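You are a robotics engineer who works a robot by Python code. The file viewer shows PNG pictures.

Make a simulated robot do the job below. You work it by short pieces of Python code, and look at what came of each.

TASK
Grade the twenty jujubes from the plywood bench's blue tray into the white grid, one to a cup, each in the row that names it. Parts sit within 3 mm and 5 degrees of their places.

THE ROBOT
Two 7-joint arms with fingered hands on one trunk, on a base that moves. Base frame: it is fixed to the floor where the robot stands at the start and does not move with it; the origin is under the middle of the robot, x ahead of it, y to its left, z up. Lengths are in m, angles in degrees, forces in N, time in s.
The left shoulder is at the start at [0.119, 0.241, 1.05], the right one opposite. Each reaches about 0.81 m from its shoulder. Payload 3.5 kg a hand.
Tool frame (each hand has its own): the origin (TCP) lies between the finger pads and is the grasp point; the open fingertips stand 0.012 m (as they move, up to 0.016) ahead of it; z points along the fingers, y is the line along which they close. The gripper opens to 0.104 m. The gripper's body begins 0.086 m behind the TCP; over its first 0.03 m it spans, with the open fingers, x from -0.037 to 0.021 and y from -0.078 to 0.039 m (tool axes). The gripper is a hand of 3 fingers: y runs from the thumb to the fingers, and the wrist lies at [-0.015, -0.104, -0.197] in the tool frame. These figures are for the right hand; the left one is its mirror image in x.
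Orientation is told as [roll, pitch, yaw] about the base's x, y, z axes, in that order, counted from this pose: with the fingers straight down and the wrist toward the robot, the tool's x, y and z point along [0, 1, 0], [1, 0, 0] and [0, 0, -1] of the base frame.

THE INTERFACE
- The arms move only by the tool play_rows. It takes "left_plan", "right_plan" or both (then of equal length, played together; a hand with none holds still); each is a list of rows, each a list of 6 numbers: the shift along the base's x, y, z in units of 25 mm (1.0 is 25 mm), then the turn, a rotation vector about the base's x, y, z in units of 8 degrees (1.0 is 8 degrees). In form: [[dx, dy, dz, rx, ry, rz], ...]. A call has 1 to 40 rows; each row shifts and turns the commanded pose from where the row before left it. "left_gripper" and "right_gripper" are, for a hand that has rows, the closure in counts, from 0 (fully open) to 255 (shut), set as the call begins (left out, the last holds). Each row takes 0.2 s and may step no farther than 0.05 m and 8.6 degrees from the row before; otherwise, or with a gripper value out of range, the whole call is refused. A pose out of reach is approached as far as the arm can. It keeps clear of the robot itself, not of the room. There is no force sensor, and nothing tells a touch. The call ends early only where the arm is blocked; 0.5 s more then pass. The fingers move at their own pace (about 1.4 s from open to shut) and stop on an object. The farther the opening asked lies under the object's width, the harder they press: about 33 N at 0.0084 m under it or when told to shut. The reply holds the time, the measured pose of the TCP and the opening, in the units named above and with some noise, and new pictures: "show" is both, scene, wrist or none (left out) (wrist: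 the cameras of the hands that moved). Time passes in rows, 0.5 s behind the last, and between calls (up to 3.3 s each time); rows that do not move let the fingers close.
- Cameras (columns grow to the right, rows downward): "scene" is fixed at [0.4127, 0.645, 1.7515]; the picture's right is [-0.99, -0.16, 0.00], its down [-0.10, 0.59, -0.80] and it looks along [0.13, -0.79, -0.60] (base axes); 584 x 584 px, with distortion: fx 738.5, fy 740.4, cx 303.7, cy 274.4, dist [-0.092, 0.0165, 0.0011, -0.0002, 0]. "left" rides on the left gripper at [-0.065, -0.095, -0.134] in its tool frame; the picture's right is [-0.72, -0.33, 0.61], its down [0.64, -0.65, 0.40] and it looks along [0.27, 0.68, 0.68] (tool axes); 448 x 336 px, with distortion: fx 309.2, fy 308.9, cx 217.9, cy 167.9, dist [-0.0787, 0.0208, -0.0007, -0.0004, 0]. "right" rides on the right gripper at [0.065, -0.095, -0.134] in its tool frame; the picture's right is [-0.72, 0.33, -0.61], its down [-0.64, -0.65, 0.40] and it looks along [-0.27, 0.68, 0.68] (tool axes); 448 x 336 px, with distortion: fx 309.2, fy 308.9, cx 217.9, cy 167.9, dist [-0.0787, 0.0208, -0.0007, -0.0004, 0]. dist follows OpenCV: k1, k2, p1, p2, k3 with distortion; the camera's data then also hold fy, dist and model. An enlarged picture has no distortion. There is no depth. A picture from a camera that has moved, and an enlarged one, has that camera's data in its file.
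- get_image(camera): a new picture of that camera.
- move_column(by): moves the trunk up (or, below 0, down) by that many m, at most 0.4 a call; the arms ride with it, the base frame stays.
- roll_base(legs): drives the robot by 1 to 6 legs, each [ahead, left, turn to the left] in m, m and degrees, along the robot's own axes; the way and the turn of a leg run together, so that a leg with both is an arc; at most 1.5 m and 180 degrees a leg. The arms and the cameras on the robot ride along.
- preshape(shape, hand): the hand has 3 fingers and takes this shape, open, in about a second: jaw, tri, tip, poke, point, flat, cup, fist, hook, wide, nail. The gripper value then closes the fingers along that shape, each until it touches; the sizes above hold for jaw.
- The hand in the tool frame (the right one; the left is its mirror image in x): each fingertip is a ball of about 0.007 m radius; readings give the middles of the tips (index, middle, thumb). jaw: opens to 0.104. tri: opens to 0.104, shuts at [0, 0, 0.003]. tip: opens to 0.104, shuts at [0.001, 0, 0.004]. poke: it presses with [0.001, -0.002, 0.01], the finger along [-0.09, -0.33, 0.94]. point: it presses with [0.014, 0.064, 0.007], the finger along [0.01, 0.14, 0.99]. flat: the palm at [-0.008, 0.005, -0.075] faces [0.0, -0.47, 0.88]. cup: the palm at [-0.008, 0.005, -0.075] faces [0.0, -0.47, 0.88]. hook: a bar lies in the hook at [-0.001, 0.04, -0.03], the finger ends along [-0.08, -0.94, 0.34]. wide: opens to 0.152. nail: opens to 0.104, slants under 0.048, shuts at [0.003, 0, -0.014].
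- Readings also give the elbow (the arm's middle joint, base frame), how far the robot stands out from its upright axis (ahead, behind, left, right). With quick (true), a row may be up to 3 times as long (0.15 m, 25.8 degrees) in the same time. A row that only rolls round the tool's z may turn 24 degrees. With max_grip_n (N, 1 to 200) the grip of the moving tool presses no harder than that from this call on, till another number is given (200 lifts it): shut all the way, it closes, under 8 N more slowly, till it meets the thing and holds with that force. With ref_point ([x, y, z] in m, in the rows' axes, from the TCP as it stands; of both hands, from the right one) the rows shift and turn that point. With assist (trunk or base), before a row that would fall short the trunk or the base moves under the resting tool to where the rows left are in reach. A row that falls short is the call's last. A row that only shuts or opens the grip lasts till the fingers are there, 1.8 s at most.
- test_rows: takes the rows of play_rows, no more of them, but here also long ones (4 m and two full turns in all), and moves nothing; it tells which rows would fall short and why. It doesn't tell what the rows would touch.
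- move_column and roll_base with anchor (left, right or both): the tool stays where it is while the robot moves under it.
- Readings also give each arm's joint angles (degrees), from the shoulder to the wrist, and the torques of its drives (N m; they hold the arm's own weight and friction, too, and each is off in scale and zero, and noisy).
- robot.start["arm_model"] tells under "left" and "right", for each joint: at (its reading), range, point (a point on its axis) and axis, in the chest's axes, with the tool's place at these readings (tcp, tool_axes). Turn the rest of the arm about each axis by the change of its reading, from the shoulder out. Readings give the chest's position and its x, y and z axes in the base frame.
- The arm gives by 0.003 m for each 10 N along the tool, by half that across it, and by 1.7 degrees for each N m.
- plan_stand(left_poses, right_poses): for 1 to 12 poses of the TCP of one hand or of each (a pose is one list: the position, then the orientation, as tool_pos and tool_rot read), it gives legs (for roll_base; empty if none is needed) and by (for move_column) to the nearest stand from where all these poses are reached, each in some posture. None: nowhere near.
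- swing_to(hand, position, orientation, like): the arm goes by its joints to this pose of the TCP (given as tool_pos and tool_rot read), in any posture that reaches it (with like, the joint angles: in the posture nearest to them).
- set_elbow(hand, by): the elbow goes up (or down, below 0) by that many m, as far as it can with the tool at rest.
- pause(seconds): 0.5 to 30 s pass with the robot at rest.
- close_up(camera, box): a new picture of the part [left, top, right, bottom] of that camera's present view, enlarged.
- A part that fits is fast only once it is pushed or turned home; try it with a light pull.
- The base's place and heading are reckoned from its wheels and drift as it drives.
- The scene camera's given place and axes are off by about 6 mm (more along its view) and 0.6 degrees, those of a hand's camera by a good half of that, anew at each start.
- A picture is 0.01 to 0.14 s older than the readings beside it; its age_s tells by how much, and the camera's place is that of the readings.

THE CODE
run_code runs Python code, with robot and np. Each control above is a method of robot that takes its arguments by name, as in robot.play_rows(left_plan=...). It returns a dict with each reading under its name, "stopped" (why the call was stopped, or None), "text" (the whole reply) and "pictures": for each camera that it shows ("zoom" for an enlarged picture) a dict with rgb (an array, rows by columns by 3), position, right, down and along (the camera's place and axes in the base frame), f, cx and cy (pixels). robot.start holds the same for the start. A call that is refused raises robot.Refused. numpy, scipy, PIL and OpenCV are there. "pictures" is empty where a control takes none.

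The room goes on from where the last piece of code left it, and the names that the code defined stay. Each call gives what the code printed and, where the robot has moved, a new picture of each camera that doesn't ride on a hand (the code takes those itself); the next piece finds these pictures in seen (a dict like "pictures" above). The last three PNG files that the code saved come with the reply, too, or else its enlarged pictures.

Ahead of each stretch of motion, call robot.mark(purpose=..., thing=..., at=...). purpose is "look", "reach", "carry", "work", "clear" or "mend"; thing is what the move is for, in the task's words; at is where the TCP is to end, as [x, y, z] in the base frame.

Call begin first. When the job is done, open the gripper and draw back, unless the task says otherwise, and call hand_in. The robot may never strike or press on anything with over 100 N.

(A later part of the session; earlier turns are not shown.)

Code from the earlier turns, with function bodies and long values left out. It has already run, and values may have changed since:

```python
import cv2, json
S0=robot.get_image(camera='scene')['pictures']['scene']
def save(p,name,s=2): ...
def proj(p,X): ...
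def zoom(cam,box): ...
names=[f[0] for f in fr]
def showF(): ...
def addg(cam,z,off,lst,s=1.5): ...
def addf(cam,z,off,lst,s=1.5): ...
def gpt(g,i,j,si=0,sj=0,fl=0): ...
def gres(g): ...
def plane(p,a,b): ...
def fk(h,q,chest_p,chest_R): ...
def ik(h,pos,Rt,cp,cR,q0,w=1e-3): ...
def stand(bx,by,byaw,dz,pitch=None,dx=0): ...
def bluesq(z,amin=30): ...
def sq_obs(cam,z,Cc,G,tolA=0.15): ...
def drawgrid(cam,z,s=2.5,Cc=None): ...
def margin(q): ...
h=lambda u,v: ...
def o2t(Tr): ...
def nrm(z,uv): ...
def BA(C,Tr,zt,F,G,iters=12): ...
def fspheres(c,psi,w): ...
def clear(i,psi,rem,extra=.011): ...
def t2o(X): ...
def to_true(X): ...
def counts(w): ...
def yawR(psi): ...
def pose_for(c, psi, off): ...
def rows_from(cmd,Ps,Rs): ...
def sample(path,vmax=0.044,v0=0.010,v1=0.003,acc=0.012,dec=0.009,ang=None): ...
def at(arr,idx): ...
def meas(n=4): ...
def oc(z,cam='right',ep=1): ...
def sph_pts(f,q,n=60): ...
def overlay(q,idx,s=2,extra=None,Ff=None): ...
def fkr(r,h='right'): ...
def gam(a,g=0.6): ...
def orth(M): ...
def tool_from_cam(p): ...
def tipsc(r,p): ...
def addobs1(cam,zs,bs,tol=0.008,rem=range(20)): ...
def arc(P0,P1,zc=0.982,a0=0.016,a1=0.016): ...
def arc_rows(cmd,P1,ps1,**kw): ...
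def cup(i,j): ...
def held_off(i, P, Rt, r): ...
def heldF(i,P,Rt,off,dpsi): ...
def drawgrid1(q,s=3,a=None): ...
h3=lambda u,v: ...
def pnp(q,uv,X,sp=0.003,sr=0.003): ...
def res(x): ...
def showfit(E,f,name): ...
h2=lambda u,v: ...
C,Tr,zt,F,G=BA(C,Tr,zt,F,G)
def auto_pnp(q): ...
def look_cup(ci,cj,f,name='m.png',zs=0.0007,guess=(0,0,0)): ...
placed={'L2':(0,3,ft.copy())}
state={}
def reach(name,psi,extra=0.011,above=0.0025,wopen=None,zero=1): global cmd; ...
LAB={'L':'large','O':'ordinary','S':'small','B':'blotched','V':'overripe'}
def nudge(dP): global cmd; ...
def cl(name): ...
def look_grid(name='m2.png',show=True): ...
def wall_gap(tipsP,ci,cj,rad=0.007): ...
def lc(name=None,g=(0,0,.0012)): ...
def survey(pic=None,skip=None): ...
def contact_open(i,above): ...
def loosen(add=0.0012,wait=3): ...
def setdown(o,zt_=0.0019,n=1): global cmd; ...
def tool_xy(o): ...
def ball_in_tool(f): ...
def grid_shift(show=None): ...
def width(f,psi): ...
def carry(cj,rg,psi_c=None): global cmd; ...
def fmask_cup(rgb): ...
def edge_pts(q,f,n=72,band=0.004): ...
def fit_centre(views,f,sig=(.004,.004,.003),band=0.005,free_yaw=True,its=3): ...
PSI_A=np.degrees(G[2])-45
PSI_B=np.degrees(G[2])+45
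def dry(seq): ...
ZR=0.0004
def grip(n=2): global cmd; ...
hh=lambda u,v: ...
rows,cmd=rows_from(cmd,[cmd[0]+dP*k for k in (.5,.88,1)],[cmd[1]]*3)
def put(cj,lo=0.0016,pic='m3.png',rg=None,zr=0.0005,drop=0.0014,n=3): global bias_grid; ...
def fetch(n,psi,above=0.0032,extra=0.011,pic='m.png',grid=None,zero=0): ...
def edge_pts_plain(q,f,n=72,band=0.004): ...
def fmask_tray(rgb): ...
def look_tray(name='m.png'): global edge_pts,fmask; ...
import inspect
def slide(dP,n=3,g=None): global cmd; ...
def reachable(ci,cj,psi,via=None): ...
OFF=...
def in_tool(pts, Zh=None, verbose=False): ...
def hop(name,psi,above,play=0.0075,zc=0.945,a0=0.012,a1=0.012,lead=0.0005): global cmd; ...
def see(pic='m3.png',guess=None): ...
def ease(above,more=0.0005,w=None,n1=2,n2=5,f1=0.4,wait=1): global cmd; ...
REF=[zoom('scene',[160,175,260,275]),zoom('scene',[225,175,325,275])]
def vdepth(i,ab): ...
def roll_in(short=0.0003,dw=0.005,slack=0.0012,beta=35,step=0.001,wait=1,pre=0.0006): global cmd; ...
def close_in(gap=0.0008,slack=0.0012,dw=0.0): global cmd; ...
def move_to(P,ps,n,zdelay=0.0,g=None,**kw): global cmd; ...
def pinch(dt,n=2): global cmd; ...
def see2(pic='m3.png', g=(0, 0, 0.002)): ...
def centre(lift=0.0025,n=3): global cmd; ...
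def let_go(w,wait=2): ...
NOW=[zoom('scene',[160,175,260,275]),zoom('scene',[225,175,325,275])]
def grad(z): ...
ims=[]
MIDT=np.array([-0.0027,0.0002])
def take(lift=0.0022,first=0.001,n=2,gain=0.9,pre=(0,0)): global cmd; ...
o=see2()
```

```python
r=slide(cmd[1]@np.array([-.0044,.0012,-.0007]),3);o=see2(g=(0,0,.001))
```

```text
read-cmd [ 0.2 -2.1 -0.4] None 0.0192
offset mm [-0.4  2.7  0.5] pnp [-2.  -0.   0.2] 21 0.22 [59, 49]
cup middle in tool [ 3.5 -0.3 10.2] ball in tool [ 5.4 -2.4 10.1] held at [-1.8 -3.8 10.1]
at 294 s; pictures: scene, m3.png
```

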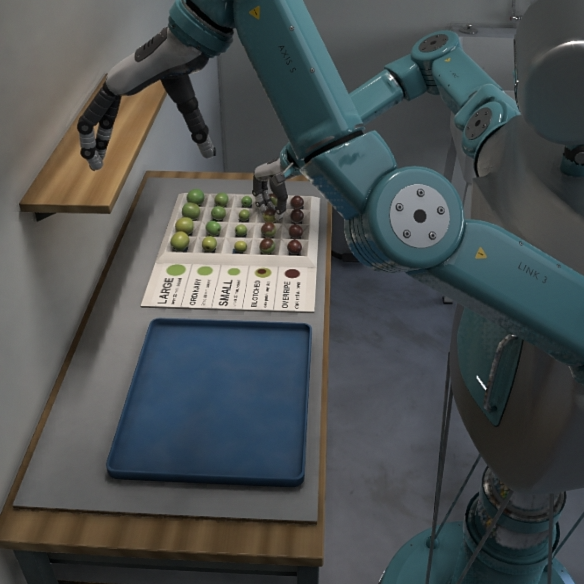

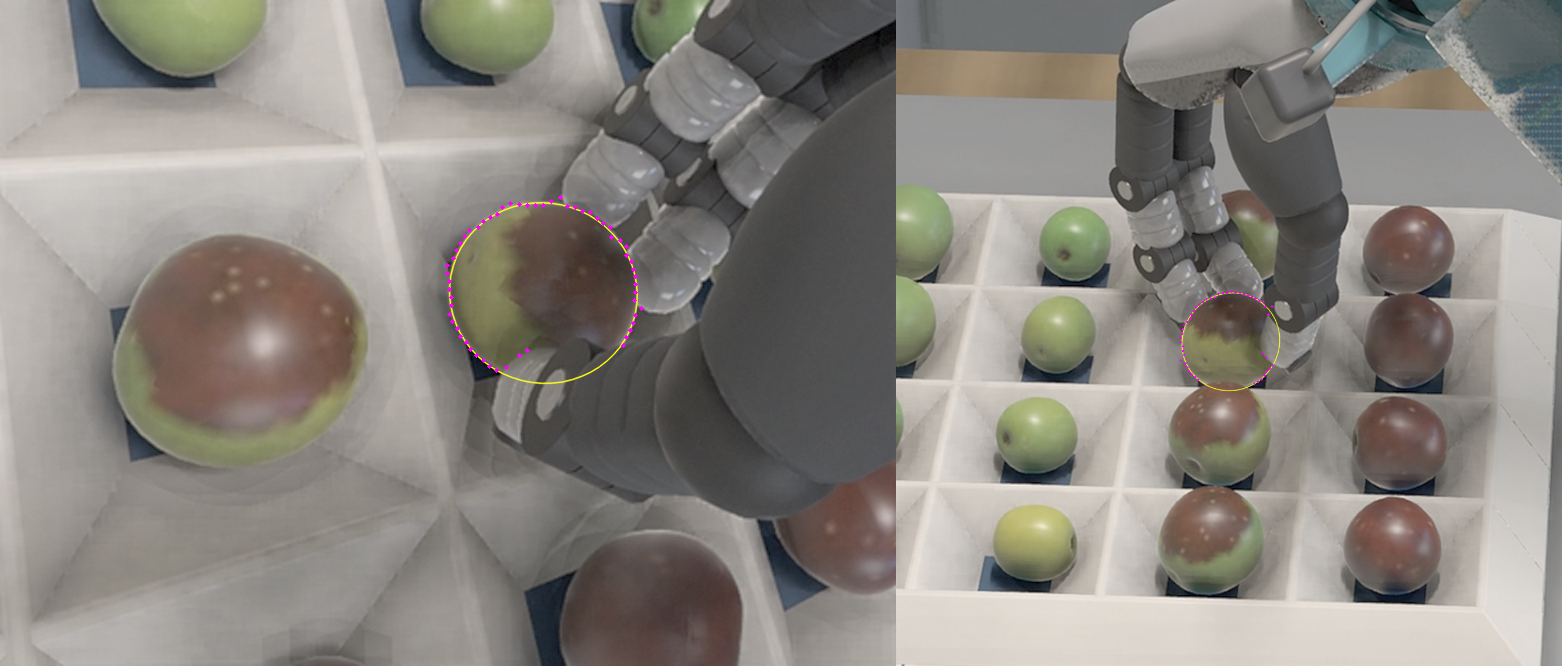

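```python
r=slide(cmd[1]@np.array([-.0029,.0002,-.0008]),2);o=see2(None,g=(-.001,.001,.001))
r=let_go(0.0275);o=see(guess=(0,0))
```

```text
read-cmd [ 0.2 -2.   0.6] None 0.0189
offset mm [-1.8  0.5  1.4] pnp [-1.5  1.   0.4] 22 0.18 [59, 50]
cup middle in tool [ 6.1 -0.8 11.5] ball in tool [ 5.4 -2.5 10.5] held at [-1.8 -3.8 10.1]
let go 0.0275 0.0277 [[0.0069, 0.0221, 0.0051], [-0.0113, 0.021, 0.0031], [0.0, -0.0222, 0.0028]]
offset mm [-0.9 -0.4  1. ] pnp [-1.3  1.   0.6] 26 0.31 [62, 53]
cup middle in tool [ 6.3 -0.8 11.5] ball in tool [ 5.5 -1.2 11.5]
at 297 s; pictures: scene, m3.png
```

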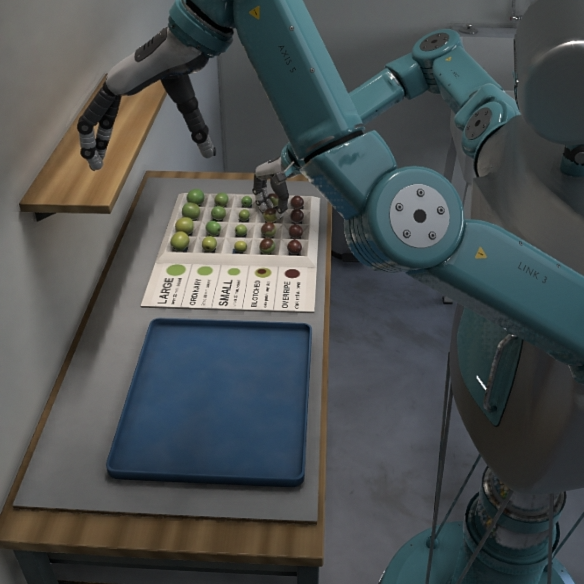

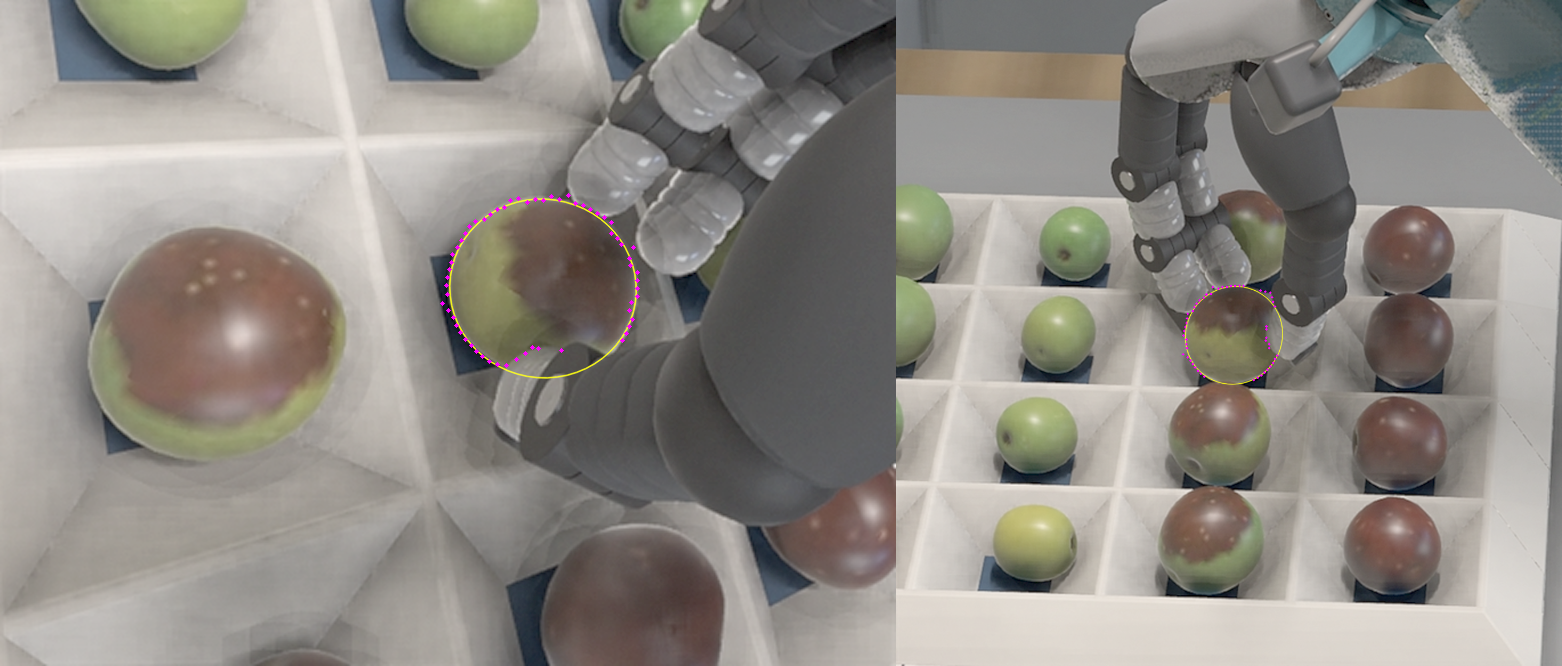

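```python
exec(inspect.getsource(see).replace('zs=0.0002','zs=0.00002'))
o=see(None,guess=(-1,-1))
OFF.update(B3=(1.1,-4.7),V1=(3.1,-1.2),V2=(.7,-3.1),O1=(-1.8,-5.2),O4=(-1.6,-2.6),O2=(.8,-2.8),L1=(.1,-3.6),L2=(-.7,-3.3),L3=(3.6,-.2),L4=(3.5,-2.6),S2=(-5.9,-1.5),S3=(-.6,-3.5),S1=(-.4,-2.8),S4=(0,-2.3),B2=(-2.6,.1))
BALLT=np.array([-0.0026,-0.0021])
def Hmin(tips,tcp,psi):
    # tips: tool xy of the fingertips; tcp: xy from the cup's middle (true axes)
    Rm=yawR(psi)[:2,:2];c,s=np.cos(G[2]),np.sin(G[2]);P=(tcp+tips@Rm.T)@np.array([[c,-s],[s,c]])
    d=np.abs(P).max(1);return min(0.02555,0.0141+(d.max()-G[7])*0.824)
def tips_open(w): return np.array([[.0062,w/2+.007],[-.011,w/2+.007],[0,-w/2-.0078]])
def tips_on(i,b,ab):
    Rh2=(F[i,5]+.007)**2-ab**2;return np.array([[x,b[1]+sg*np.sqrt(Rh2-(x-b[0])**2)] for x,sg in ((.0062,1),(-.011,1),(0,-1))])
def needs(n,psi,play=0.008):
    i=names.index(n);o=np.array(OFF[n])/1000;Rm=yawR(psi)[:2,:2];zc=F[i,5]+ZR+.0035;ab=0.006
    tcp=o-Rm@BALLT;w=contact_open(i,ab)
    return [round((h-zc)*1000,1) for h in (Hmin(tips_open(w+play),tcp,psi),Hmin(tips_on(i,BALLT,ab),tcp,psi),Hmin(tips_open(w+.0012),-Rm@MIDT,psi))]
for n in ['B3','V1','V2','B2','S2','S3','S1','O4','O1','O2']:
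    print(n,OFF[n]);print('  ',[(p,needs(n,p)) for p in (-60,-50,-39,-25,-10,6,20,35,51)])
```

```text
offset mm [-0.7 -0.9  0.4] pnp [-1.3  1.1  0.6] 26 0.25 [64, 54]
cup middle in tool [ 6.3 -0.8 11.5] ball in tool [ 5.2 -0.8 11.5]
B3 (1.1, -4.7)
   [(-60, [np.float64(6.7), np.float64(6.7), np.float64(4.8)]), (-50, [np.float64(6.7), np.float64(6.7), np.float64(4.4)]), (-39, [np.float64(6.7), np.float64(6.7), np.float64(3.7)]), (-25, [np.float64(6.7), np.float64(4.7), np.float64(4.8)]), (-10, [np.float64(6.7), np.float64(4.2), np.float64(4.9)]), (6, [np.float64(6.7), np.float64(3.3), np.float64(4.5)]), (20, [np.float64(6.7), np.float64(4.1), np.float64(4.6)]), (35, [np.float64(6.7), np.float64(4.3), np.float64(4.7)]), (51, [np.float64(6.7), np.float64(3.2), np.float64(3.7)])]
V1 (3.1, -1.2)
   [(-60, [np.float64(8.1), np.float64(5.3), np.float64(5.0)]), (-50, [np.float64(8.1), np.float64(5.2), np.float64(4.8)]), (-39, [np.float64(8.1), np.float64(5.7), np.float64(4.2)]), (-25, [np.float64(8.1), np.float64(6.5), np.float64(5.1)]), (-10, [np.float64(8.1), np.float64(6.3), np.float64(5.0)]), (6, [np.float64(8.1), np.float64(4.9), np.float64(4.6)]), (20, [np.float64(8.1), np.float64(6.2), np.float64(4.8)]), (35, [np.float64(8.1), np.float64(6.5), np.float64(5.0)]), (51, [np.float64(8.1), np.float64(5.6), np.float64(4.2)])]
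V2 (0.7, -3.1)
   [(-60, [np.float64(7.8), np.float64(6.6), np.float64(5.0)]), (-50, [np.float64(7.8), np.float64(6.4), np.float64(4.7)]), (-39, [np.float64(7.8), np.float64(5.7), np.float64(4.0)]), (-25, [np.float64(7.8), np.float64(4.3), np.float64(5.1)]), (-10, [np.float64(7.8), np.float64(4.1), np.float64(5.0)]), (6, [np.float64(7.8), np.float64(3.6), np.float64(4.6)]), (20, [np.float64(7.8), np.float64(4.0), np.float64(4.8)]), (35, [np.float64(7.8), np.float64(4.3), np.float64(4.9)]), (51, [np.float64(7.4), np.float64(3.3), np.float64(4.0)])]
B2 (-2.6, 0.1)
   [(-60, [np.float64(6.7), np.float64(3.6), np.float64(4.8)]), (-50, [np.float64(6.7), np.float64(3.3), np.float64(4.4)]), (-39, [np.float64(6.4), np.float64(2.4), np.float64(3.6)]), (-25, [np.float64(6.7), np.float64(2.2), np.float64(4.8)]), (-10, [np.float64(6.7), np.float64(4.6), np.float64(4.9)]), (6, [np.float64(6.7), np.float64(5.9), np.float64(4.5)]), (20, [np.float64(6.7), np.float64(5.9), np.float64(4.6)]), (35, [np.float64(6.7), np.float64(4.8), np.float64(4.7)]), (51, [np.float64(6.7), np.float64(3.1), np.float64(3.6)])]
S2 (-5.9, -1.5)
   [(-60, [np.float64(10.1), np.float64(5.0), np.float64(5.4)]), (-50, [np.float64(9.9), np.float64(5.0), np.float64(5.2)]), (-39, [np.float64(8.7), np.float64(4.5), np.float64(4.9)]), (-25, [np.float64(7.2), np.float64(6.0), np.float64(5.6)]), (-10, [np.float64(9.4), np.float64(8.0), np.float64(5.3)]), (6, [np.float64(10.1), np.float64(9.2), np.float64(4.8)]), (20, [np.float64(10.1), np.float64(9.3), np.float64(5.0)]), (35, [np.float64(9.7), np.float64(8.4), np.float64(5.4)]), (51, [np.float64(7.6), np.float64(6.5), np.float64(4.9)])]
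S3 (-0.6, -3.5)
   [(-60, [np.float64(10.1), np.float64(7.1), np.float64(5.4)]), (-50, [np.float64(10.1), np.float64(7.1), np.float64(5.2)]), (-39, [np.float64(10.1), np.float64(6.6), np.float64(4.9)]), (-25, [np.float64(8.7), np.float64(5.2), np.float64(5.6)]), (-10, [np.float64(9.0), np.float64(3.8), np.float64(5.3)]), (6, [np.float64(7.7), np.float64(5.0), np.float64(4.8)]), (20, [np.float64(8.8), np.float64(5.1), np.float64(5.0)]), (35, [np.float64(8.7), np.float64(4.3), np.float64(5.3)]), (51, [np.float64(7.1), np.float64(3.0), np.float64(4.9)])]
S1 (-0.4, -2.8)
   [(-60, [np.float64(10.0), np.float64(6.6), np.float64(5.3)]), (-50, [np.float64(10.0), np.float64(6.5), np.float64(5.2)]), (-39, [np.float64(10.0), np.float64(6.0), np.float64(4.8)]), (-25, [np.float64(8.9), np.float64(4.6), np.float64(5.5)]), (-10, [np.float64(9.2), np.float64(3.6), np.float64(5.3)]), (6, [np.float64(7.9), np.float64(4.8), np.float64(4.8)]), (20, [np.float64(9.0), np.float64(4.9), np.float64(5.0)]), (35, [np.float64(8.9), np.float64(4.0), np.float64(5.3)]), (51, [np.float64(7.4), np.float64(3.2), np.float64(4.8)])]
O4 (-1.6, -2.6)
   [(-60, [np.float64(7.0), np.float64(5.9), np.float64(4.8)]), (-50, [np.float64(7.0), np.float64(5.7), np.float64(4.5)]), (-39, [np.float64(7.0), np.float64(4.8), np.float64(3.8)]), (-25, [np.float64(7.0), np.float64(2.8), np.float64(4.9)]), (-10, [np.float64(7.0), np.float64(4.1), np.float64(4.9)]), (6, [np.float64(6.9), np.float64(5.3), np.float64(4.5)]), (20, [np.float64(7.0), np.float64(5.4), np.float64(4.7)]), (35, [np.float64(7.0), np.float64(4.3), np.float64(4.7)]), (51, [np.float64(5.3), np.float64(1.9), np.float64(3.8)])]
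O1 (-1.8, -5.2)
   [(-60, [np.float64(7.0), np.float64(7.0), np.float64(4.9)]), (-50, [np.float64(7.0), np.float64(7.0), np.float64(4.5)]), (-39, [np.float64(7.0), np.float64(6.9), np.float64(3.8)]), (-25, [np.float64(7.0), np.float64(5.0), np.float64(4.9)]), (-10, [np.float64(7.0), np.float64(4.5), np.float64(4.9)]), (6, [np.float64(7.0), np.float64(5.7), np.float64(4.5)]), (20, [np.float64(7.0), np.float64(5.8), np.float64(4.7)]), (35, [np.float64(7.0), np.float64(4.7), np.float64(4.8)]), (51, [np.float64(5.0), np.float64(2.3), np.float64(3.8)])]
O2 (0.8, -2.8)
   [(-60, [np.float64(7.1), np.float64(6.3), np.float64(4.9)]), (-50, [np.float64(7.1), np.float64(6.1), np.float64(4.5)]), (-39, [np.float64(7.1), np.float64(5.2), np.float64(3.8)]), (-25, [np.float64(7.1), np.float64(4.3), np.float64(4.9)]), (-10, [np.float64(7.1), np.float64(4.1), np.float64(4.9)]), (6, [np.float64(7.1), np.float64(3.4), np.float64(4.5)]), (20, [np.float64(7.1), np.float64(4.1), np.float64(4.7)]), (35, [np.float64(7.1), np.float64(4.3), np.float64(4.8)]), (51, [np.float64(7.1), np.float64(3.2), np.float64(3.8)])]
at 297 s; pictures: 709_zoom.png, 710_zoom.png, 711_zoom.png
```

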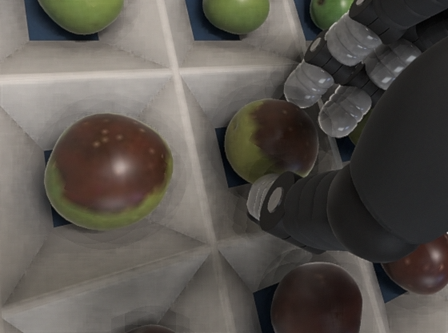

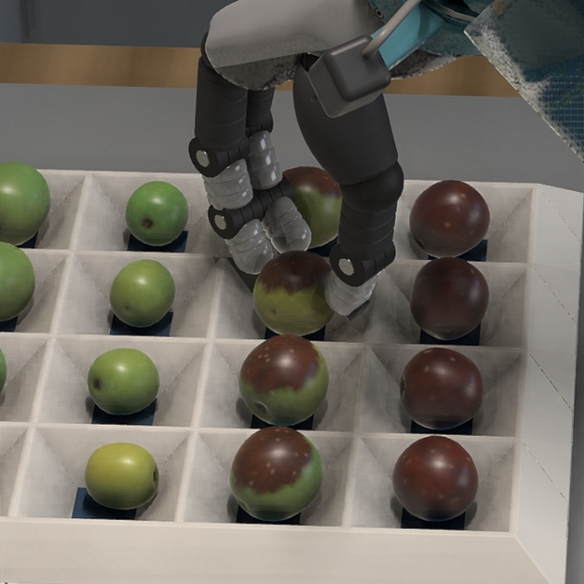

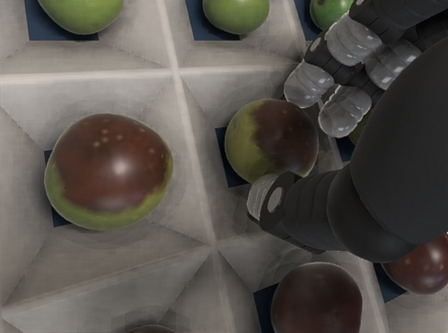

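```python
def scene_off(n,guess=None,show=None):
    ci,cj,f=placed[n];tgt=cup(ci,cj)+[0,0,f[5]+ZR];u=proj(oc(S0,'scene'),tgt)[0]
    z=oc(zoom('scene',[u[0]-50,u[1]-50,u[0]+50,u[1]+50]),'scene');g=f.copy();g[:3]=tgt+np.r_[np.array(OFF.get(n,(0,0)) if guess is None else guess)/1000,0]
    ff,E=fit_centre([z],g,sig=(.005,.005,.00002),band=0.004);o=(ff[:3]-tgt)*1000;print(n,np.round(o,1),len(E[0][1]))
    if show: save(overlay(z,[],1.5,None,[ff]),show,1)
    return o[:2]
scene_off('B3')
CAGE=np.array([-0.0026,-0.0016]);bias_m=np.array([-0.0012,0.0015,0.0])
def land(n,psi,extra=0.0002,zero=1,zc=0.955,play=0.008):
    ab=max(0.004,needs(n,psi,play)[0]/1000+extra)
    r=hop(n,psi,ab,play=play+0.0007,zc=zc,zero=zero,a0=0.014,a1=0.02,lead=0.0)
    o1=see(None);g_=look_grid(show=False);return o1
o=land('B3',PSI_B);o=see()
```

```text
B3 [ 1.1 -4.3  0. ] 37
hop B3 rows 17 None open 0.0338 0.0346 read-cmd [ 0.8 -2.6 -1. ] [55.1, 87.9, -72.8, 60.3, 141.4, -58.6, -84.4] elbow [0.3787, -0.6849, 1.21] [[0.0064, 0.0234, 0.0029], [-0.0106, 0.0233, 0.0033], [0.0, -0.0254, 0.0031]]
offset mm [ 1.  -3.5  0.4] pnp [-2.3  0.1 -0.7] 17 0.38 [63, 43]
cup middle in tool [-0.2  2.4  9.9] ball in tool [-3.2  0.2  9.9]
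L2 (0, 3) [-0.8 -3.3] |3.4| 56; L1 (0, 2) [ 0.  -3.7] |3.7| 45; L3 (0, 1) [ 3.5 -0.3] |3.5| 44; L4 (0, 0) [ 3.5 -2.8] |4.5| 58; B3 (3, 3) [ 0.9 -4.6] |4.7| 47; B4 (3, 2) [-0.8 -1.8] |1.9| 53; B1 (3, 1) [-0.7 -1.3] |1.4| 49; O4 (1, 3) [-1.6 -2.9] |3.3| 58; O1 (1, 2) [-1.8 -5.1] |5.5| 50; O2 (1, 1) [ 0.8 -3.2] |3.3| 54; O3 (1, 0) [ 0.8 -1.8] |1.9| 57; B2 (3, 0) [-2.7 -0.4] |2.8| 64; V1 (4, 3) [ 3.  -1.5] |3.4| 60; V2 (4, 2) [ 0.6 -3.7] |3.7| 53; V3 (4, 1) [ 0.3 -1.4] |1.4| 58; V4 (4, 0) [-0.4 -2.4] |2.4| 65; S1 (2, 3) [-0.4 -3.3] |3.3| 65; S3 (2, 2) [-0.6 -3.9] |4.0| 67; S4 (2, 1) [-0.  -2.6] |2.6| 72; S2 (2, 0) [-6.  -1.6] |6.2| 72; 
offset mm [ 1.  -3.5  0.4] pnp [-2.3  0.1 -0.7] 17 0.39 [64, 44]
cup middle in tool [-0.2  2.4  9.8] ball in tool [-3.1  0.3  9.8]
at 301 s; pictures: scene, m3.png
```

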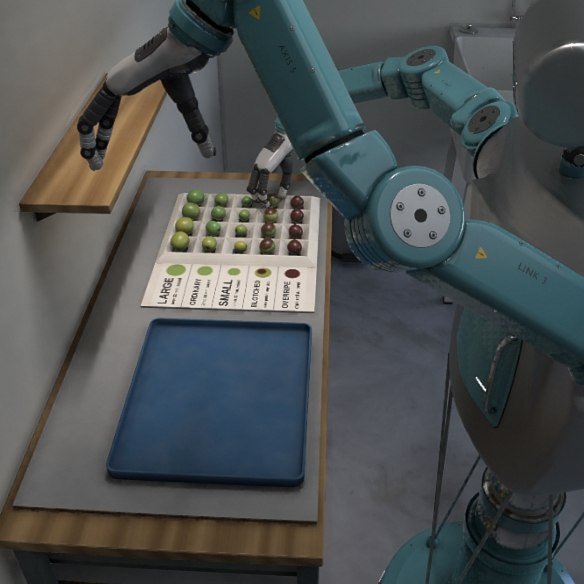

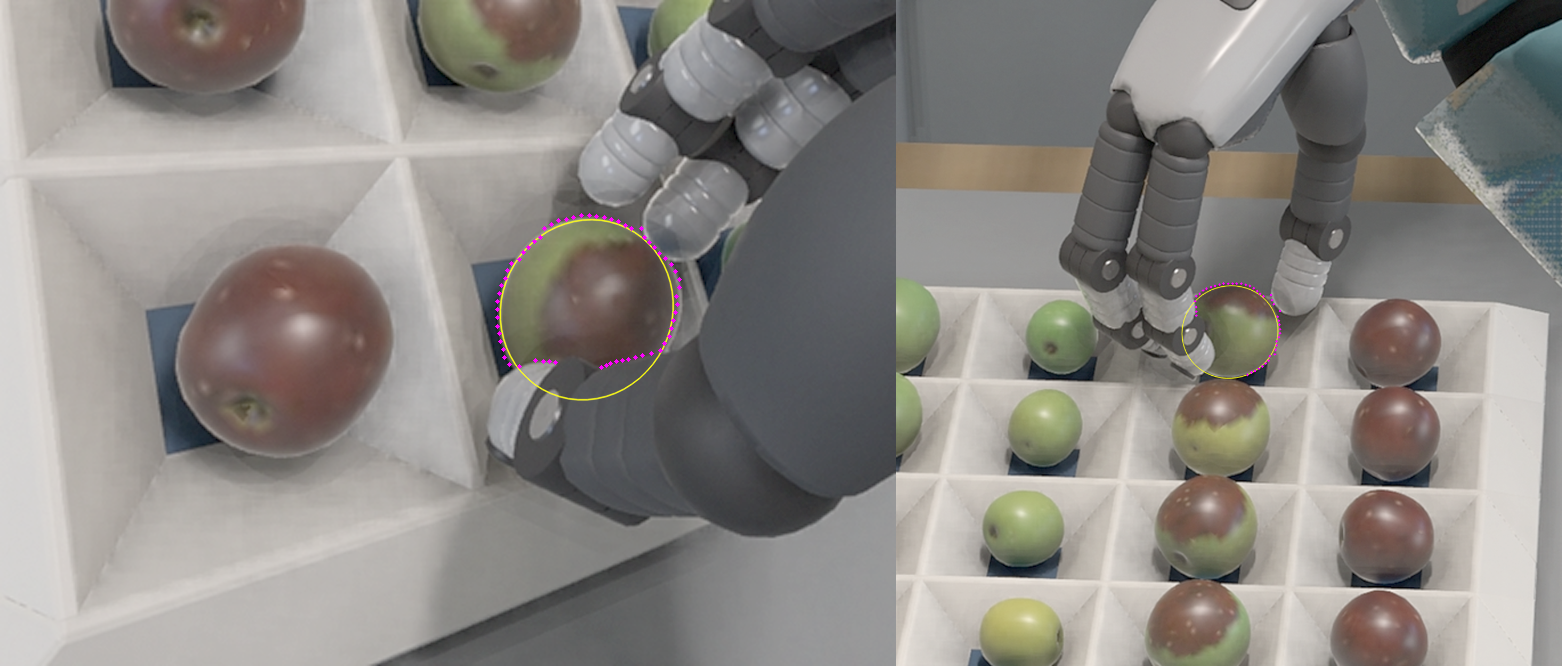

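```python
import io,contextlib
def quiet(fn,*a,**k):
    with contextlib.redirect_stdout(io.StringIO()): return fn(*a,**k)
def offs(k=2):
    gs=[quiet(look_grid,show=False) for _ in range(k)]
    return {n:(np.mean([g[n][0][:2] for g in gs],0)-cup(*placed[n][:2])[:2])*1000 for n in gs[0] if len(gs[0][n][1])>40}
A=offs(3);r=robot.pause(seconds=5);B=offs(3)
for n in A:
    if n in B: print(n,np.round(A[n],2),np.round(B[n]-A[n],2))
```

```text
L2 [-0.8 -3.3] [0.03 0.05]
L1 [ 0.01 -3.6 ] [ 0.01 -0.02]
L3 [ 3.55 -0.47] [ 0.07 -0.18]
L4 [ 3.54 -2.61] [-0.03 -0.04]
B3 [ 0.93 -4.7 ] [0.03 0.14]
B4 [-0.76 -1.76] [-0.  0.]
B1 [-0.69 -1.34] [0.01 0.04]
O4 [-1.59 -2.91] [-0.01  0.05]
O1 [-1.85 -5.16] [ 0.   -0.05]
O2 [ 0.81 -3.16] [-0.02  0.02]
O3 [ 0.77 -1.74] [0.01 0.02]
B2 [-2.73 -0.33] [-0.    0.02]
V1 [ 3.   -1.49] [ 0.01 -0.06]
V2 [ 0.6  -3.65] [0.02 0.06]
V3 [ 0.23 -1.25] [-0.   -0.01]
V4 [-0.47 -2.35] [ 0.01 -0.1 ]
S1 [-0.45 -3.31] [ 0. -0.]
S3 [-0.57 -3.92] [-0.01 -0.02]
S4 [-0.   -2.55] [-0.01 -0.02]
S2 [-5.86 -1.69] [0.01 0.01]
at 306 s; pictures: scene, 734_zoom.png, 735_zoom.png, 736_zoom.png
```

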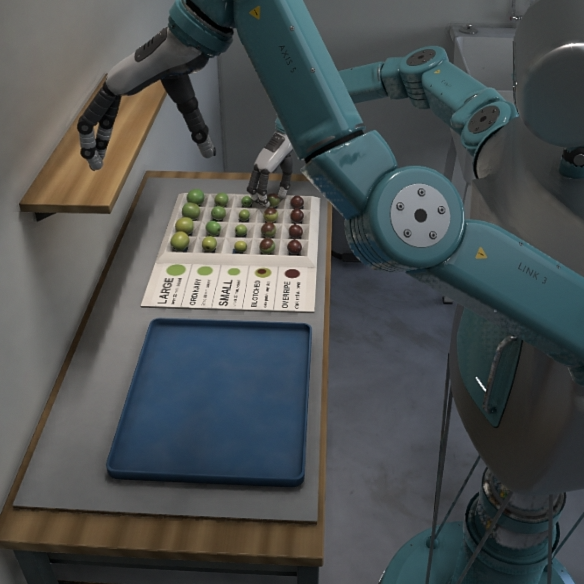

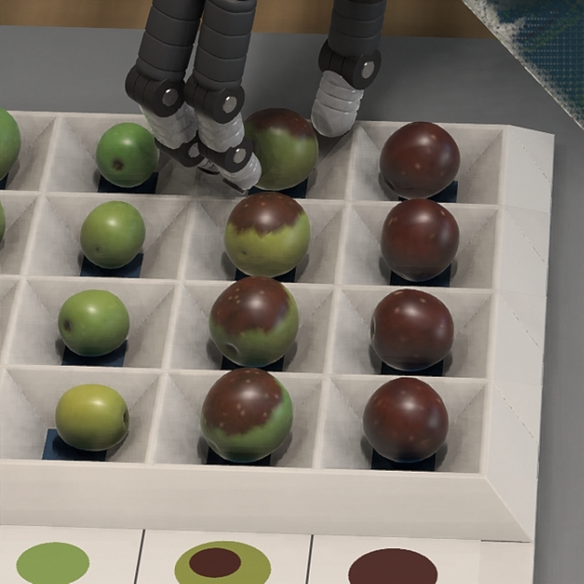

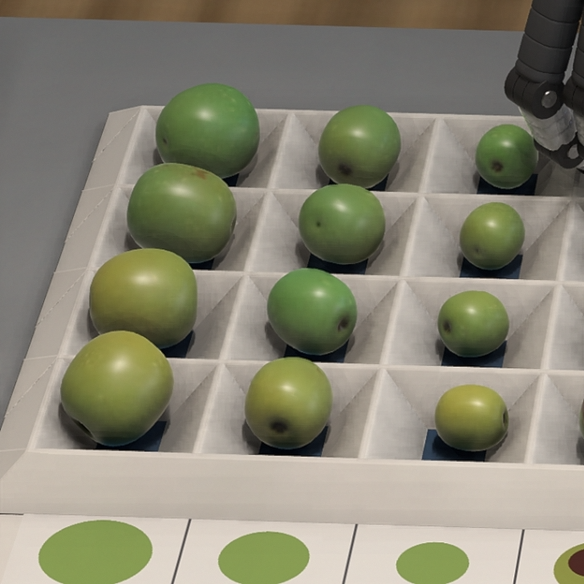

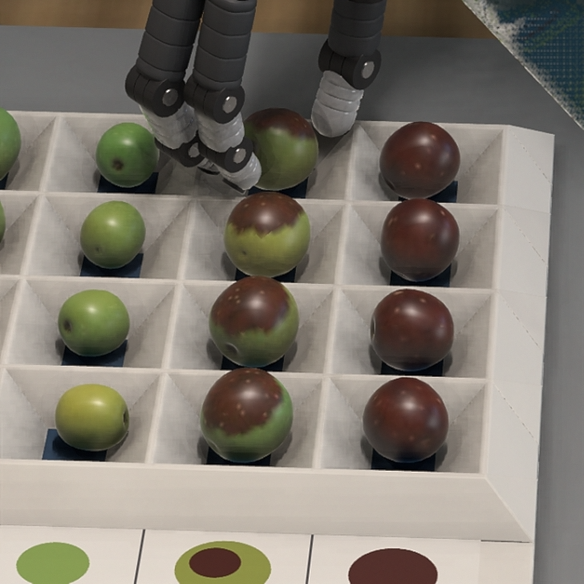

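```python
def aim_for(cj): return np.array([0.0002,[0.0004,0.0006,0.0008,0.0011][cj],0])
def mid_target(bx): return np.array([bx,-0.0007])-(cmd[1].T@aim_for(state['cup'][1]))[:2]
def take(down=0.001,lift=0.0032,n=2,want=(-0.0029,-0.0012)):
    global cmd
    b=state['ball'];p0=np.r_[0.8*(b[:2]-want),down]
    if np.hypot(*p0[:2])<0.0006: p0[:2]=0
    if b[1]<want[1]: p0[1]=min(0,0.8*(b[1]+0.0028))
    bx=b[0]-p0[0];d=np.r_[state['mid'][:2]-mid_target(bx),down-lift]
    pts=[p0]*3+[p0+(d-p0)*[a,a,c] for a,c in [(.1,.8),(.65,1),(1,1)]]
    rows,cmd=rows_from(cmd,[cmd[0]+cmd[1]@p for p in pts],[cmd[1]]*len(pts))
    robot.mark(purpose='mend',thing=LAB[state['name'][0]]+' jujube to the middle of its cup',at=[float(x) for x in cmd[0]])
    r=robot.play_rows(right_plan=rows,right_gripper=255,max_grip_n=n);state['rg']=r
    print('take',np.round(p0*1000,1),np.round(d*1000,1),r['stopped'],r['right_grip_width'],r['right_fingertips'],'read-cmd',np.round((np.array(r['right_tool_pos'])-cmd[0])*1000,1));return r
def err():
    e=state['mid'][:2]-mid_target(state['ball2'][0]);print('hand error in tool',np.round(e*1000,1),'height',round((state['mid'][2]-state['ball2'][2])*1000,1));return e
r=take();o=see2();e=err()
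```

```text
take [-0.2  1.2  1. ] [ 3.3  4.1 -2.2] None 0.0249 [[0.0056, 0.0177, 0.0036], [-0.0109, 0.0193, 0.0039], [-0.0007, -0.0211, 0.0023]] read-cmd [ 0.3 -3.1  1. ]
offset mm [1.4 0.4 3.5] pnp [-0.6  1.3  0.3] 17 0.18 [50, 38]
cup middle in tool [-2.5 -1.  12.2] ball in tool [-3.4  0.2  9.1] held at [-3.1  0.3  9.8]
hand error in tool [1.4 0.6] height 3.1
at 307 s; pictures: scene, m3.png
```

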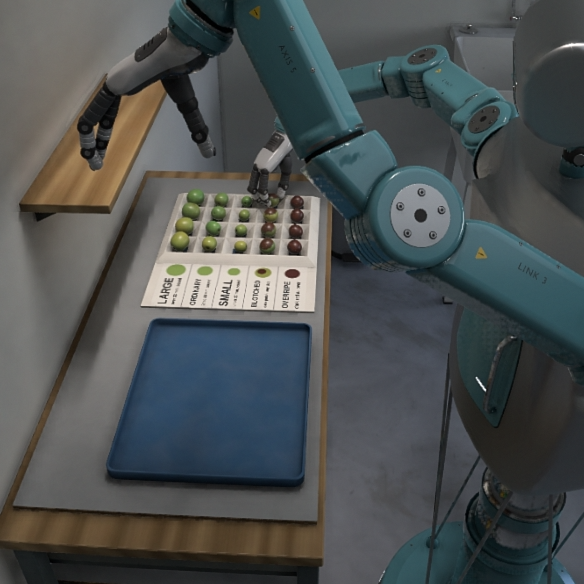

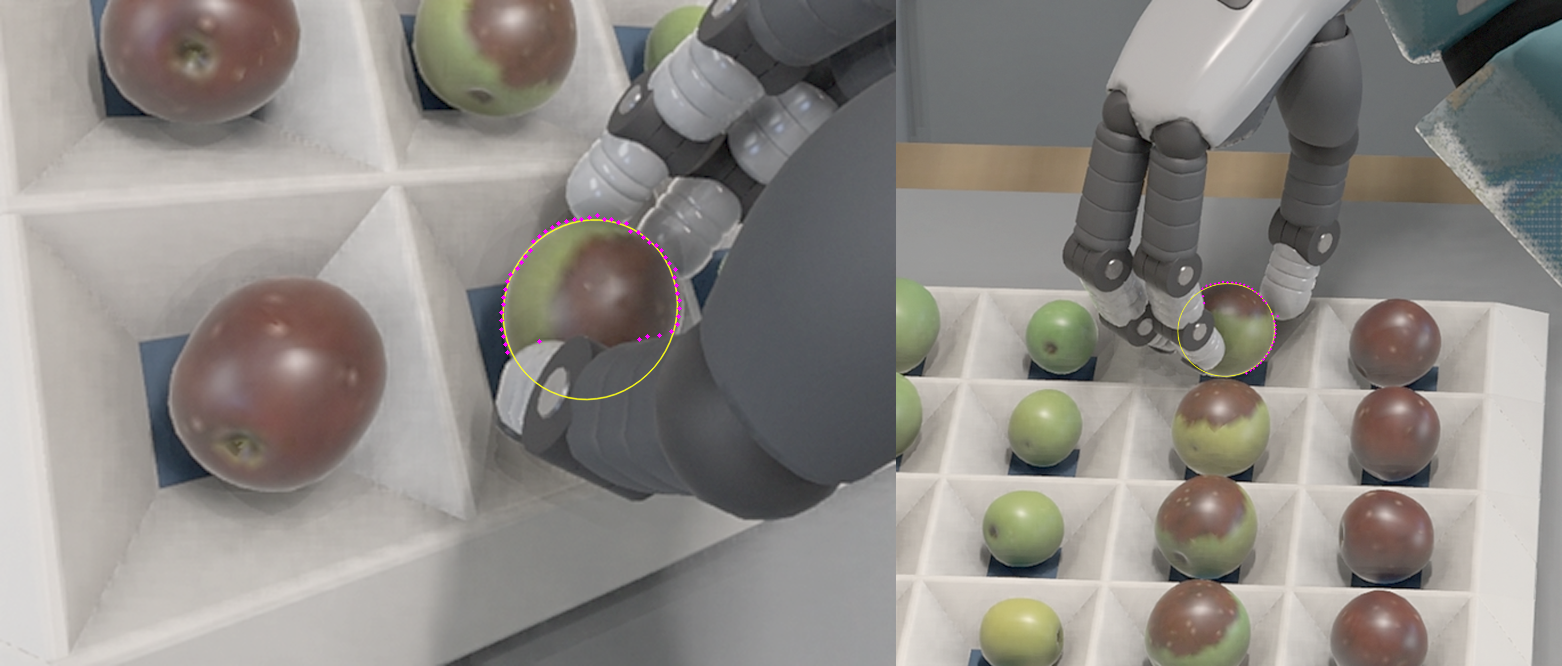

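```python
def settle(drop=0.001,tol=0.0009,gain=0.85,lo=0.0012,pic='m3.png'):
    e=err();h=state['mid'][2]-state['ball2'][2];dz=max(0.,h-drop)
    if np.hypot(*e)>tol or dz>0.0008:
        slide(cmd[1]@np.r_[gain*e,dz],2);see2(None,g=(0,0,.0015));e=err();h=state['mid'][2]-state['ball2'][2]
    assert np.hypot(*e)<0.0017 and h<0.0026,'not over the middle'
    let_go(contact_open(state['i'],state['mid'][2]-0.0035)+lo);return see(pic,guess=(0,0))
o=settle()
```

```text
hand error in tool [1.4 0.6] height 3.1
read-cmd [ 0.7 -1.3  0.7] None 0.0249
offset mm [0.  2.2 2.1] pnp [0. 0. 0.] 0 0 [46, 39]
cup middle in tool [-5.5 -2.  10.8] ball in tool [-4.2 -0.3  9.2] held at [-3.1  0.3  9.8]
hand error in tool [-0.8 -0.3] height 1.7
let go 0.0266 0.0262 [[0.0059, 0.019, 0.0039], [-0.0119, 0.0199, 0.0043], [-0.0004, -0.0227, 0.0029]]
offset mm [0.9 2.5 0.4] pnp [0. 0. 0.] 0 0 [48, 38]
cup middle in tool [-5.7 -2.2 10.9] ball in tool [-4.8  0.3 10.9]
at 309 s; pictures: scene, m3.png
```

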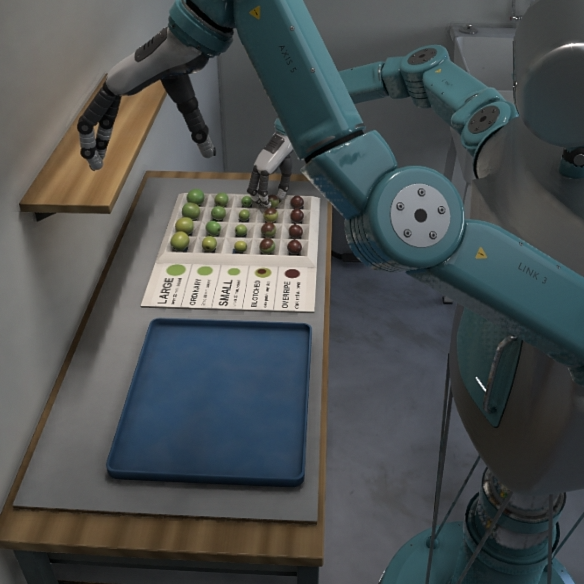

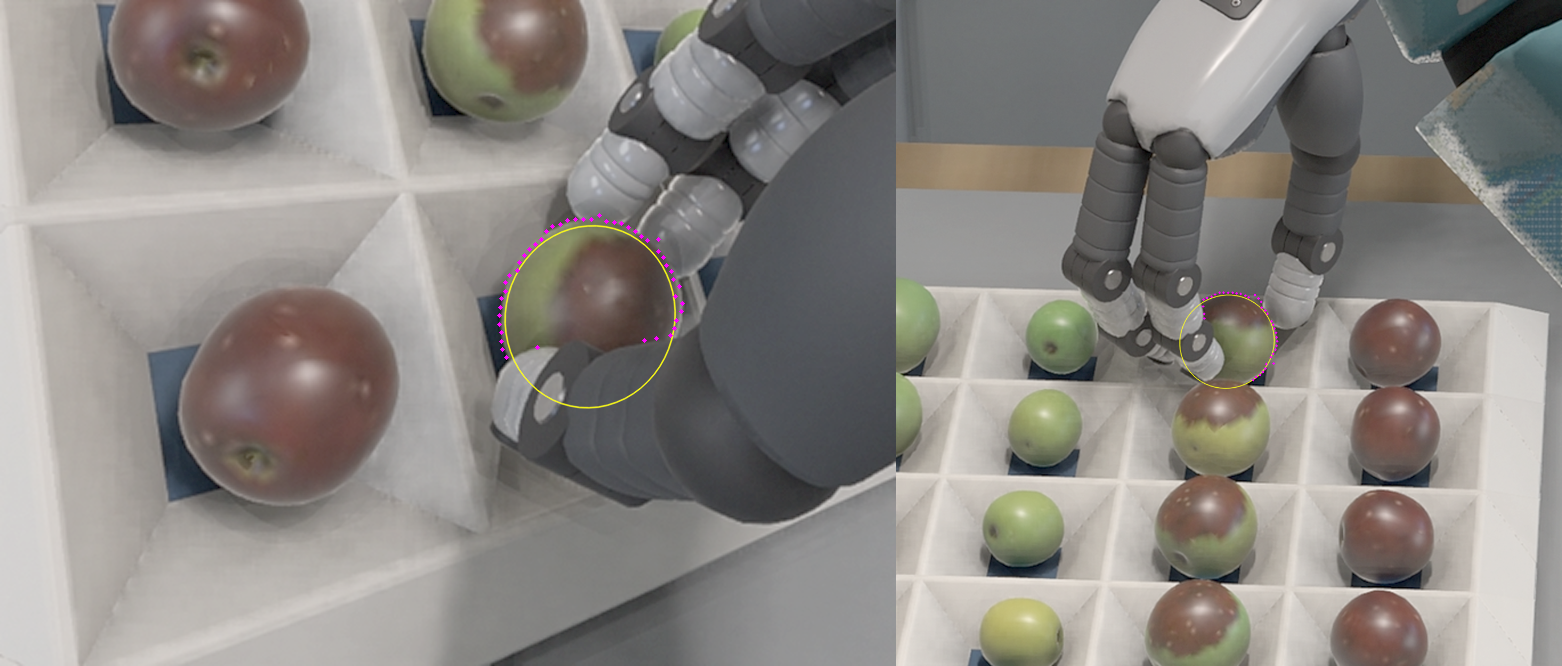

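```python
for k in range(3):
    Zh=zoom('right',[40,140,290,330]);print(auto_pnp(oc(Zh)))
Zh=zoom('right',[20,60,320,336]);print(auto_pnp(oc(Zh)))
o=see2(g=(0,.002,.002));scene_off('B3',guess=(0,1))
```

```text
(None, 0, 0)
(None, 0, 0)
(None, 0, 0)
(array([ 0.0006,  0.001 ,  0.001 ,  0.0012, -0.0012, -0.0015]), 15, 0.4033424348032802)
offset mm [0.1 2.9 1.4] pnp [0. 0. 0.] 0 0 [50, 38]
cup middle in tool [-5.7 -2.2 10.9] ball in tool [-3.9  0.2 10. ] held at [-4.8  0.3 10.9]
B3 [0.5 1.5 0. ] 37
at 309 s; pictures: m3.png
```

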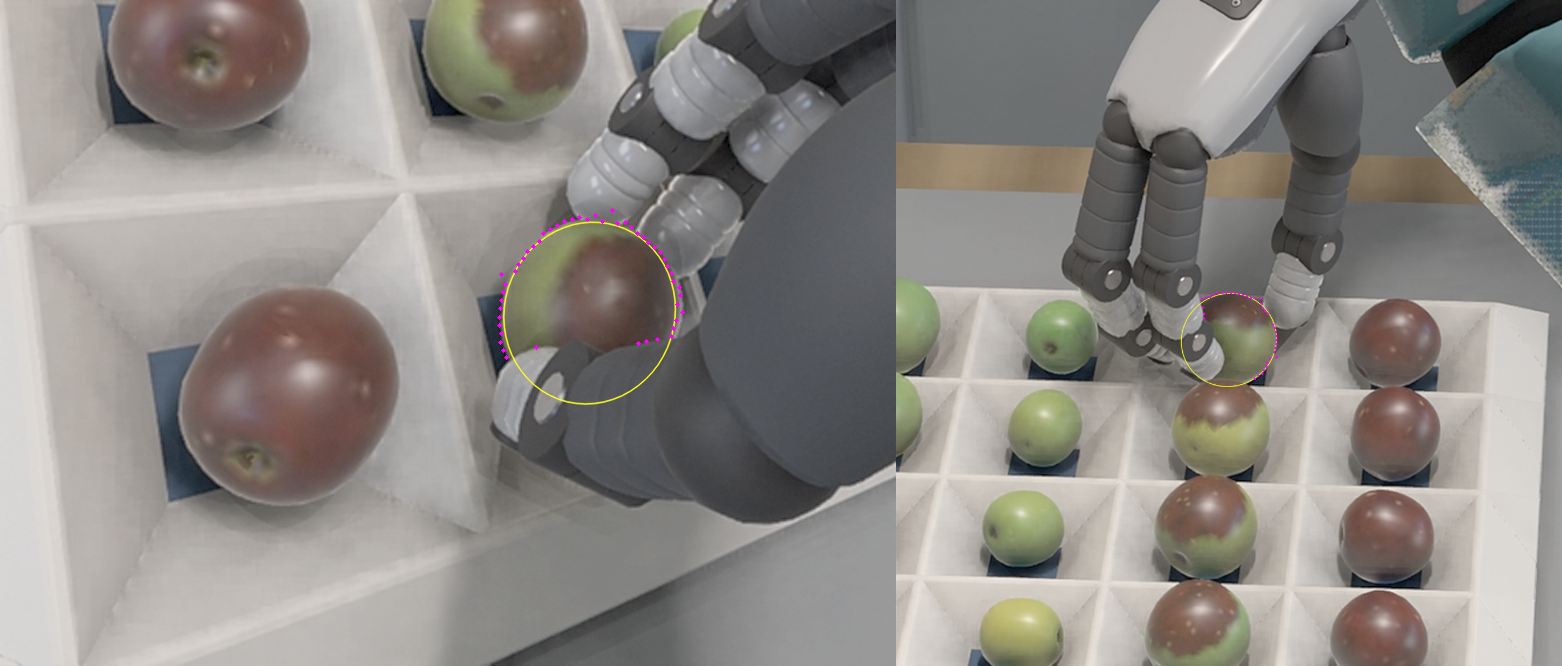

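```python
BOXH=[10,50,330,336]
exec(inspect.getsource(look_cup).replace("[40,140,290,330]","BOXH"))
exec(inspect.getsource(in_tool).replace("[40,140,290,330]","BOXH"))
o=see2(g=(0,.002,.002));o=see(None,guess=(0,1))
```

```text
offset mm [0.4 2.4 1.1] pnp [0.5 1.1 1. ] 16 0.51 [51, 38]
cup middle in tool [-4.2 -2.6  9.6] ball in tool [-3.  -0.5  8.9] held at [-4.8  0.3 10.9]
offset mm [0.7 2.2 0.4] pnp [0.4 1.1 1.5] 17 0.42 [50, 38]
cup middle in tool [-4.3 -2.7  9.6] ball in tool [-3.5 -0.6  9.6]
at 309 s; pictures: m3.png
```

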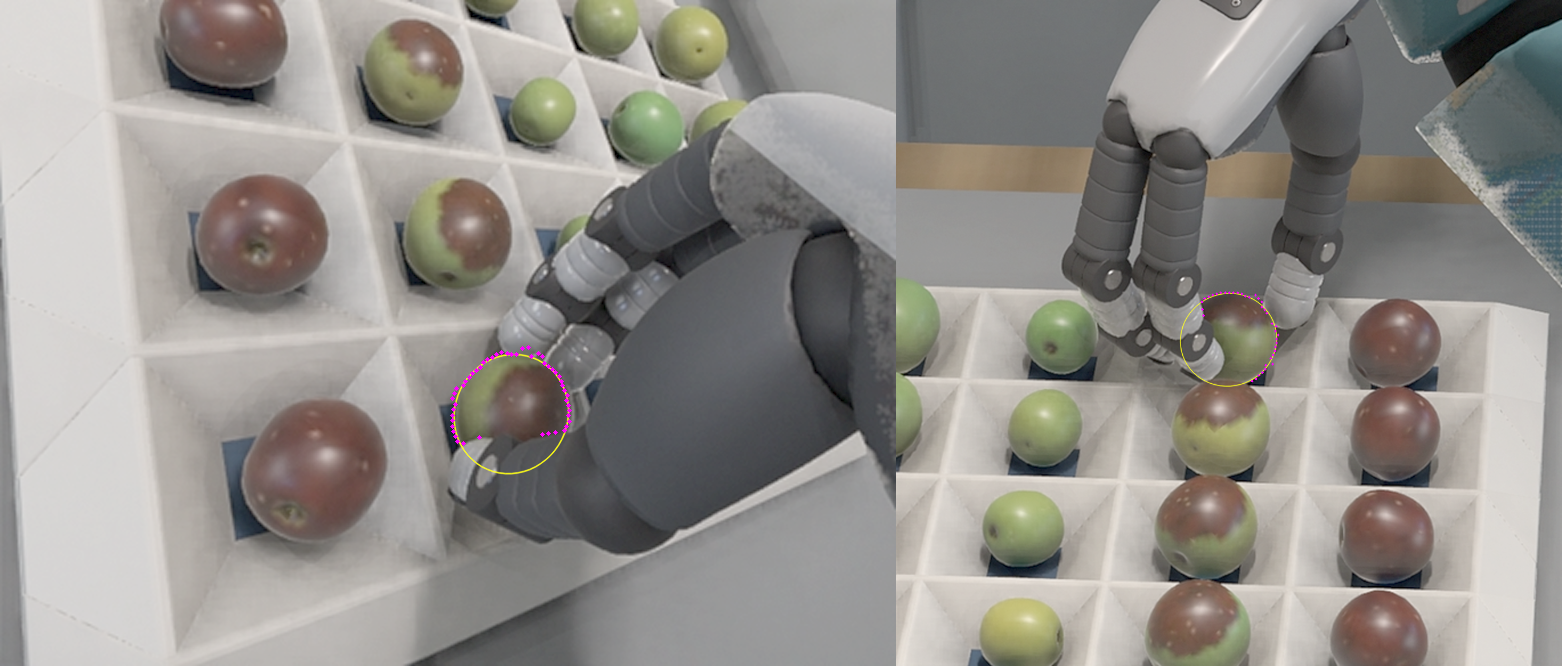

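```python
bias_m=np.array([-0.0003,0.0015,0.0004])
OFF.update(V1=(3.0,-1.5),V2=(.6,-3.65),O1=(-1.85,-5.2),O4=(-1.6,-2.9),O2=(.8,-3.2),L3=(3.55,-.5),S2=(-5.9,-1.7),S3=(-.6,-3.9),S1=(-.45,-3.3),S4=(0,-2.55),B2=(-2.7,-.3),V4=(-.5,-2.4))
o=land('V1',PSI_B,zc=0.952);o=see()
```

```text
hop V1 rows 7 None open 0.0296 0.0297 read-cmd [ 0.5 -2.4  0. ] [53.2, 98.5, -80.0, 73.8, 150.3, -51.9, -89.6] elbow [0.3403, -0.6991, 1.2421] [[0.0058, 0.0218, 0.0038], [-0.0111, 0.0208, 0.0037], [-0.0006, -0.023, 0.0026]]
offset mm [ 1.8 -2.1  0.4] pnp [0. 0. 0.] 0 0 [51, 38]
cup middle in tool [-0.4 -0.6 11.6] ball in tool [-3.2 -1.2 11.6]
L2 (0, 3) [-0.8 -3.3] |3.4| 56; L1 (0, 2) [ 0.  -3.5] |3.5| 46; L3 (0, 1) [ 3.6 -0.6] |3.6| 44; L4 (0, 0) [ 3.5 -2.4] |4.2| 57; B3 (3, 3) [1.4 1. ] |1.8| 60; B4 (3, 2) [-0.8 -1.5] |1.7| 47; B1 (3, 1) [-0.6 -1.4] |1.6| 48; O4 (1, 3) [-1.6 -2.9] |3.3| 58; O1 (1, 2) [-1.9 -5.2] |5.5| 50; O2 (1, 1) [ 0.8 -3.2] |3.3| 54; O3 (1, 0) [ 0.8 -1.8] |1.9| 59; B2 (3, 0) [-2.7 -0.4] |2.7| 64; V1 (4, 3) [ 2.4 -2.4] |3.4| 46; V2 (4, 2) [ 0.7 -3.9] |3.9| 57; V3 (4, 1) [ 0.2 -1.3] |1.3| 57; V4 (4, 0) [-0.4 -2.5] |2.5| 66; S1 (2, 3) [-0.3 -3. ] |3.0| 65; S3 (2, 2) [-0.6 -4. ] |4.0| 67; S4 (2, 1) [ 0.  -2.6] |2.6| 72; S2 (2, 0) [-5.9 -1.7] |6.1| 72; 
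offset mm [ 1.9 -2.2  0.4] pnp [0. 0. 0.] 0 0 [51, 40]
cup middle in tool [-0.4 -0.6 11.6] ball in tool [-3.2 -1.1 11.6]
at 310 s; pictures: scene, m3.png
```

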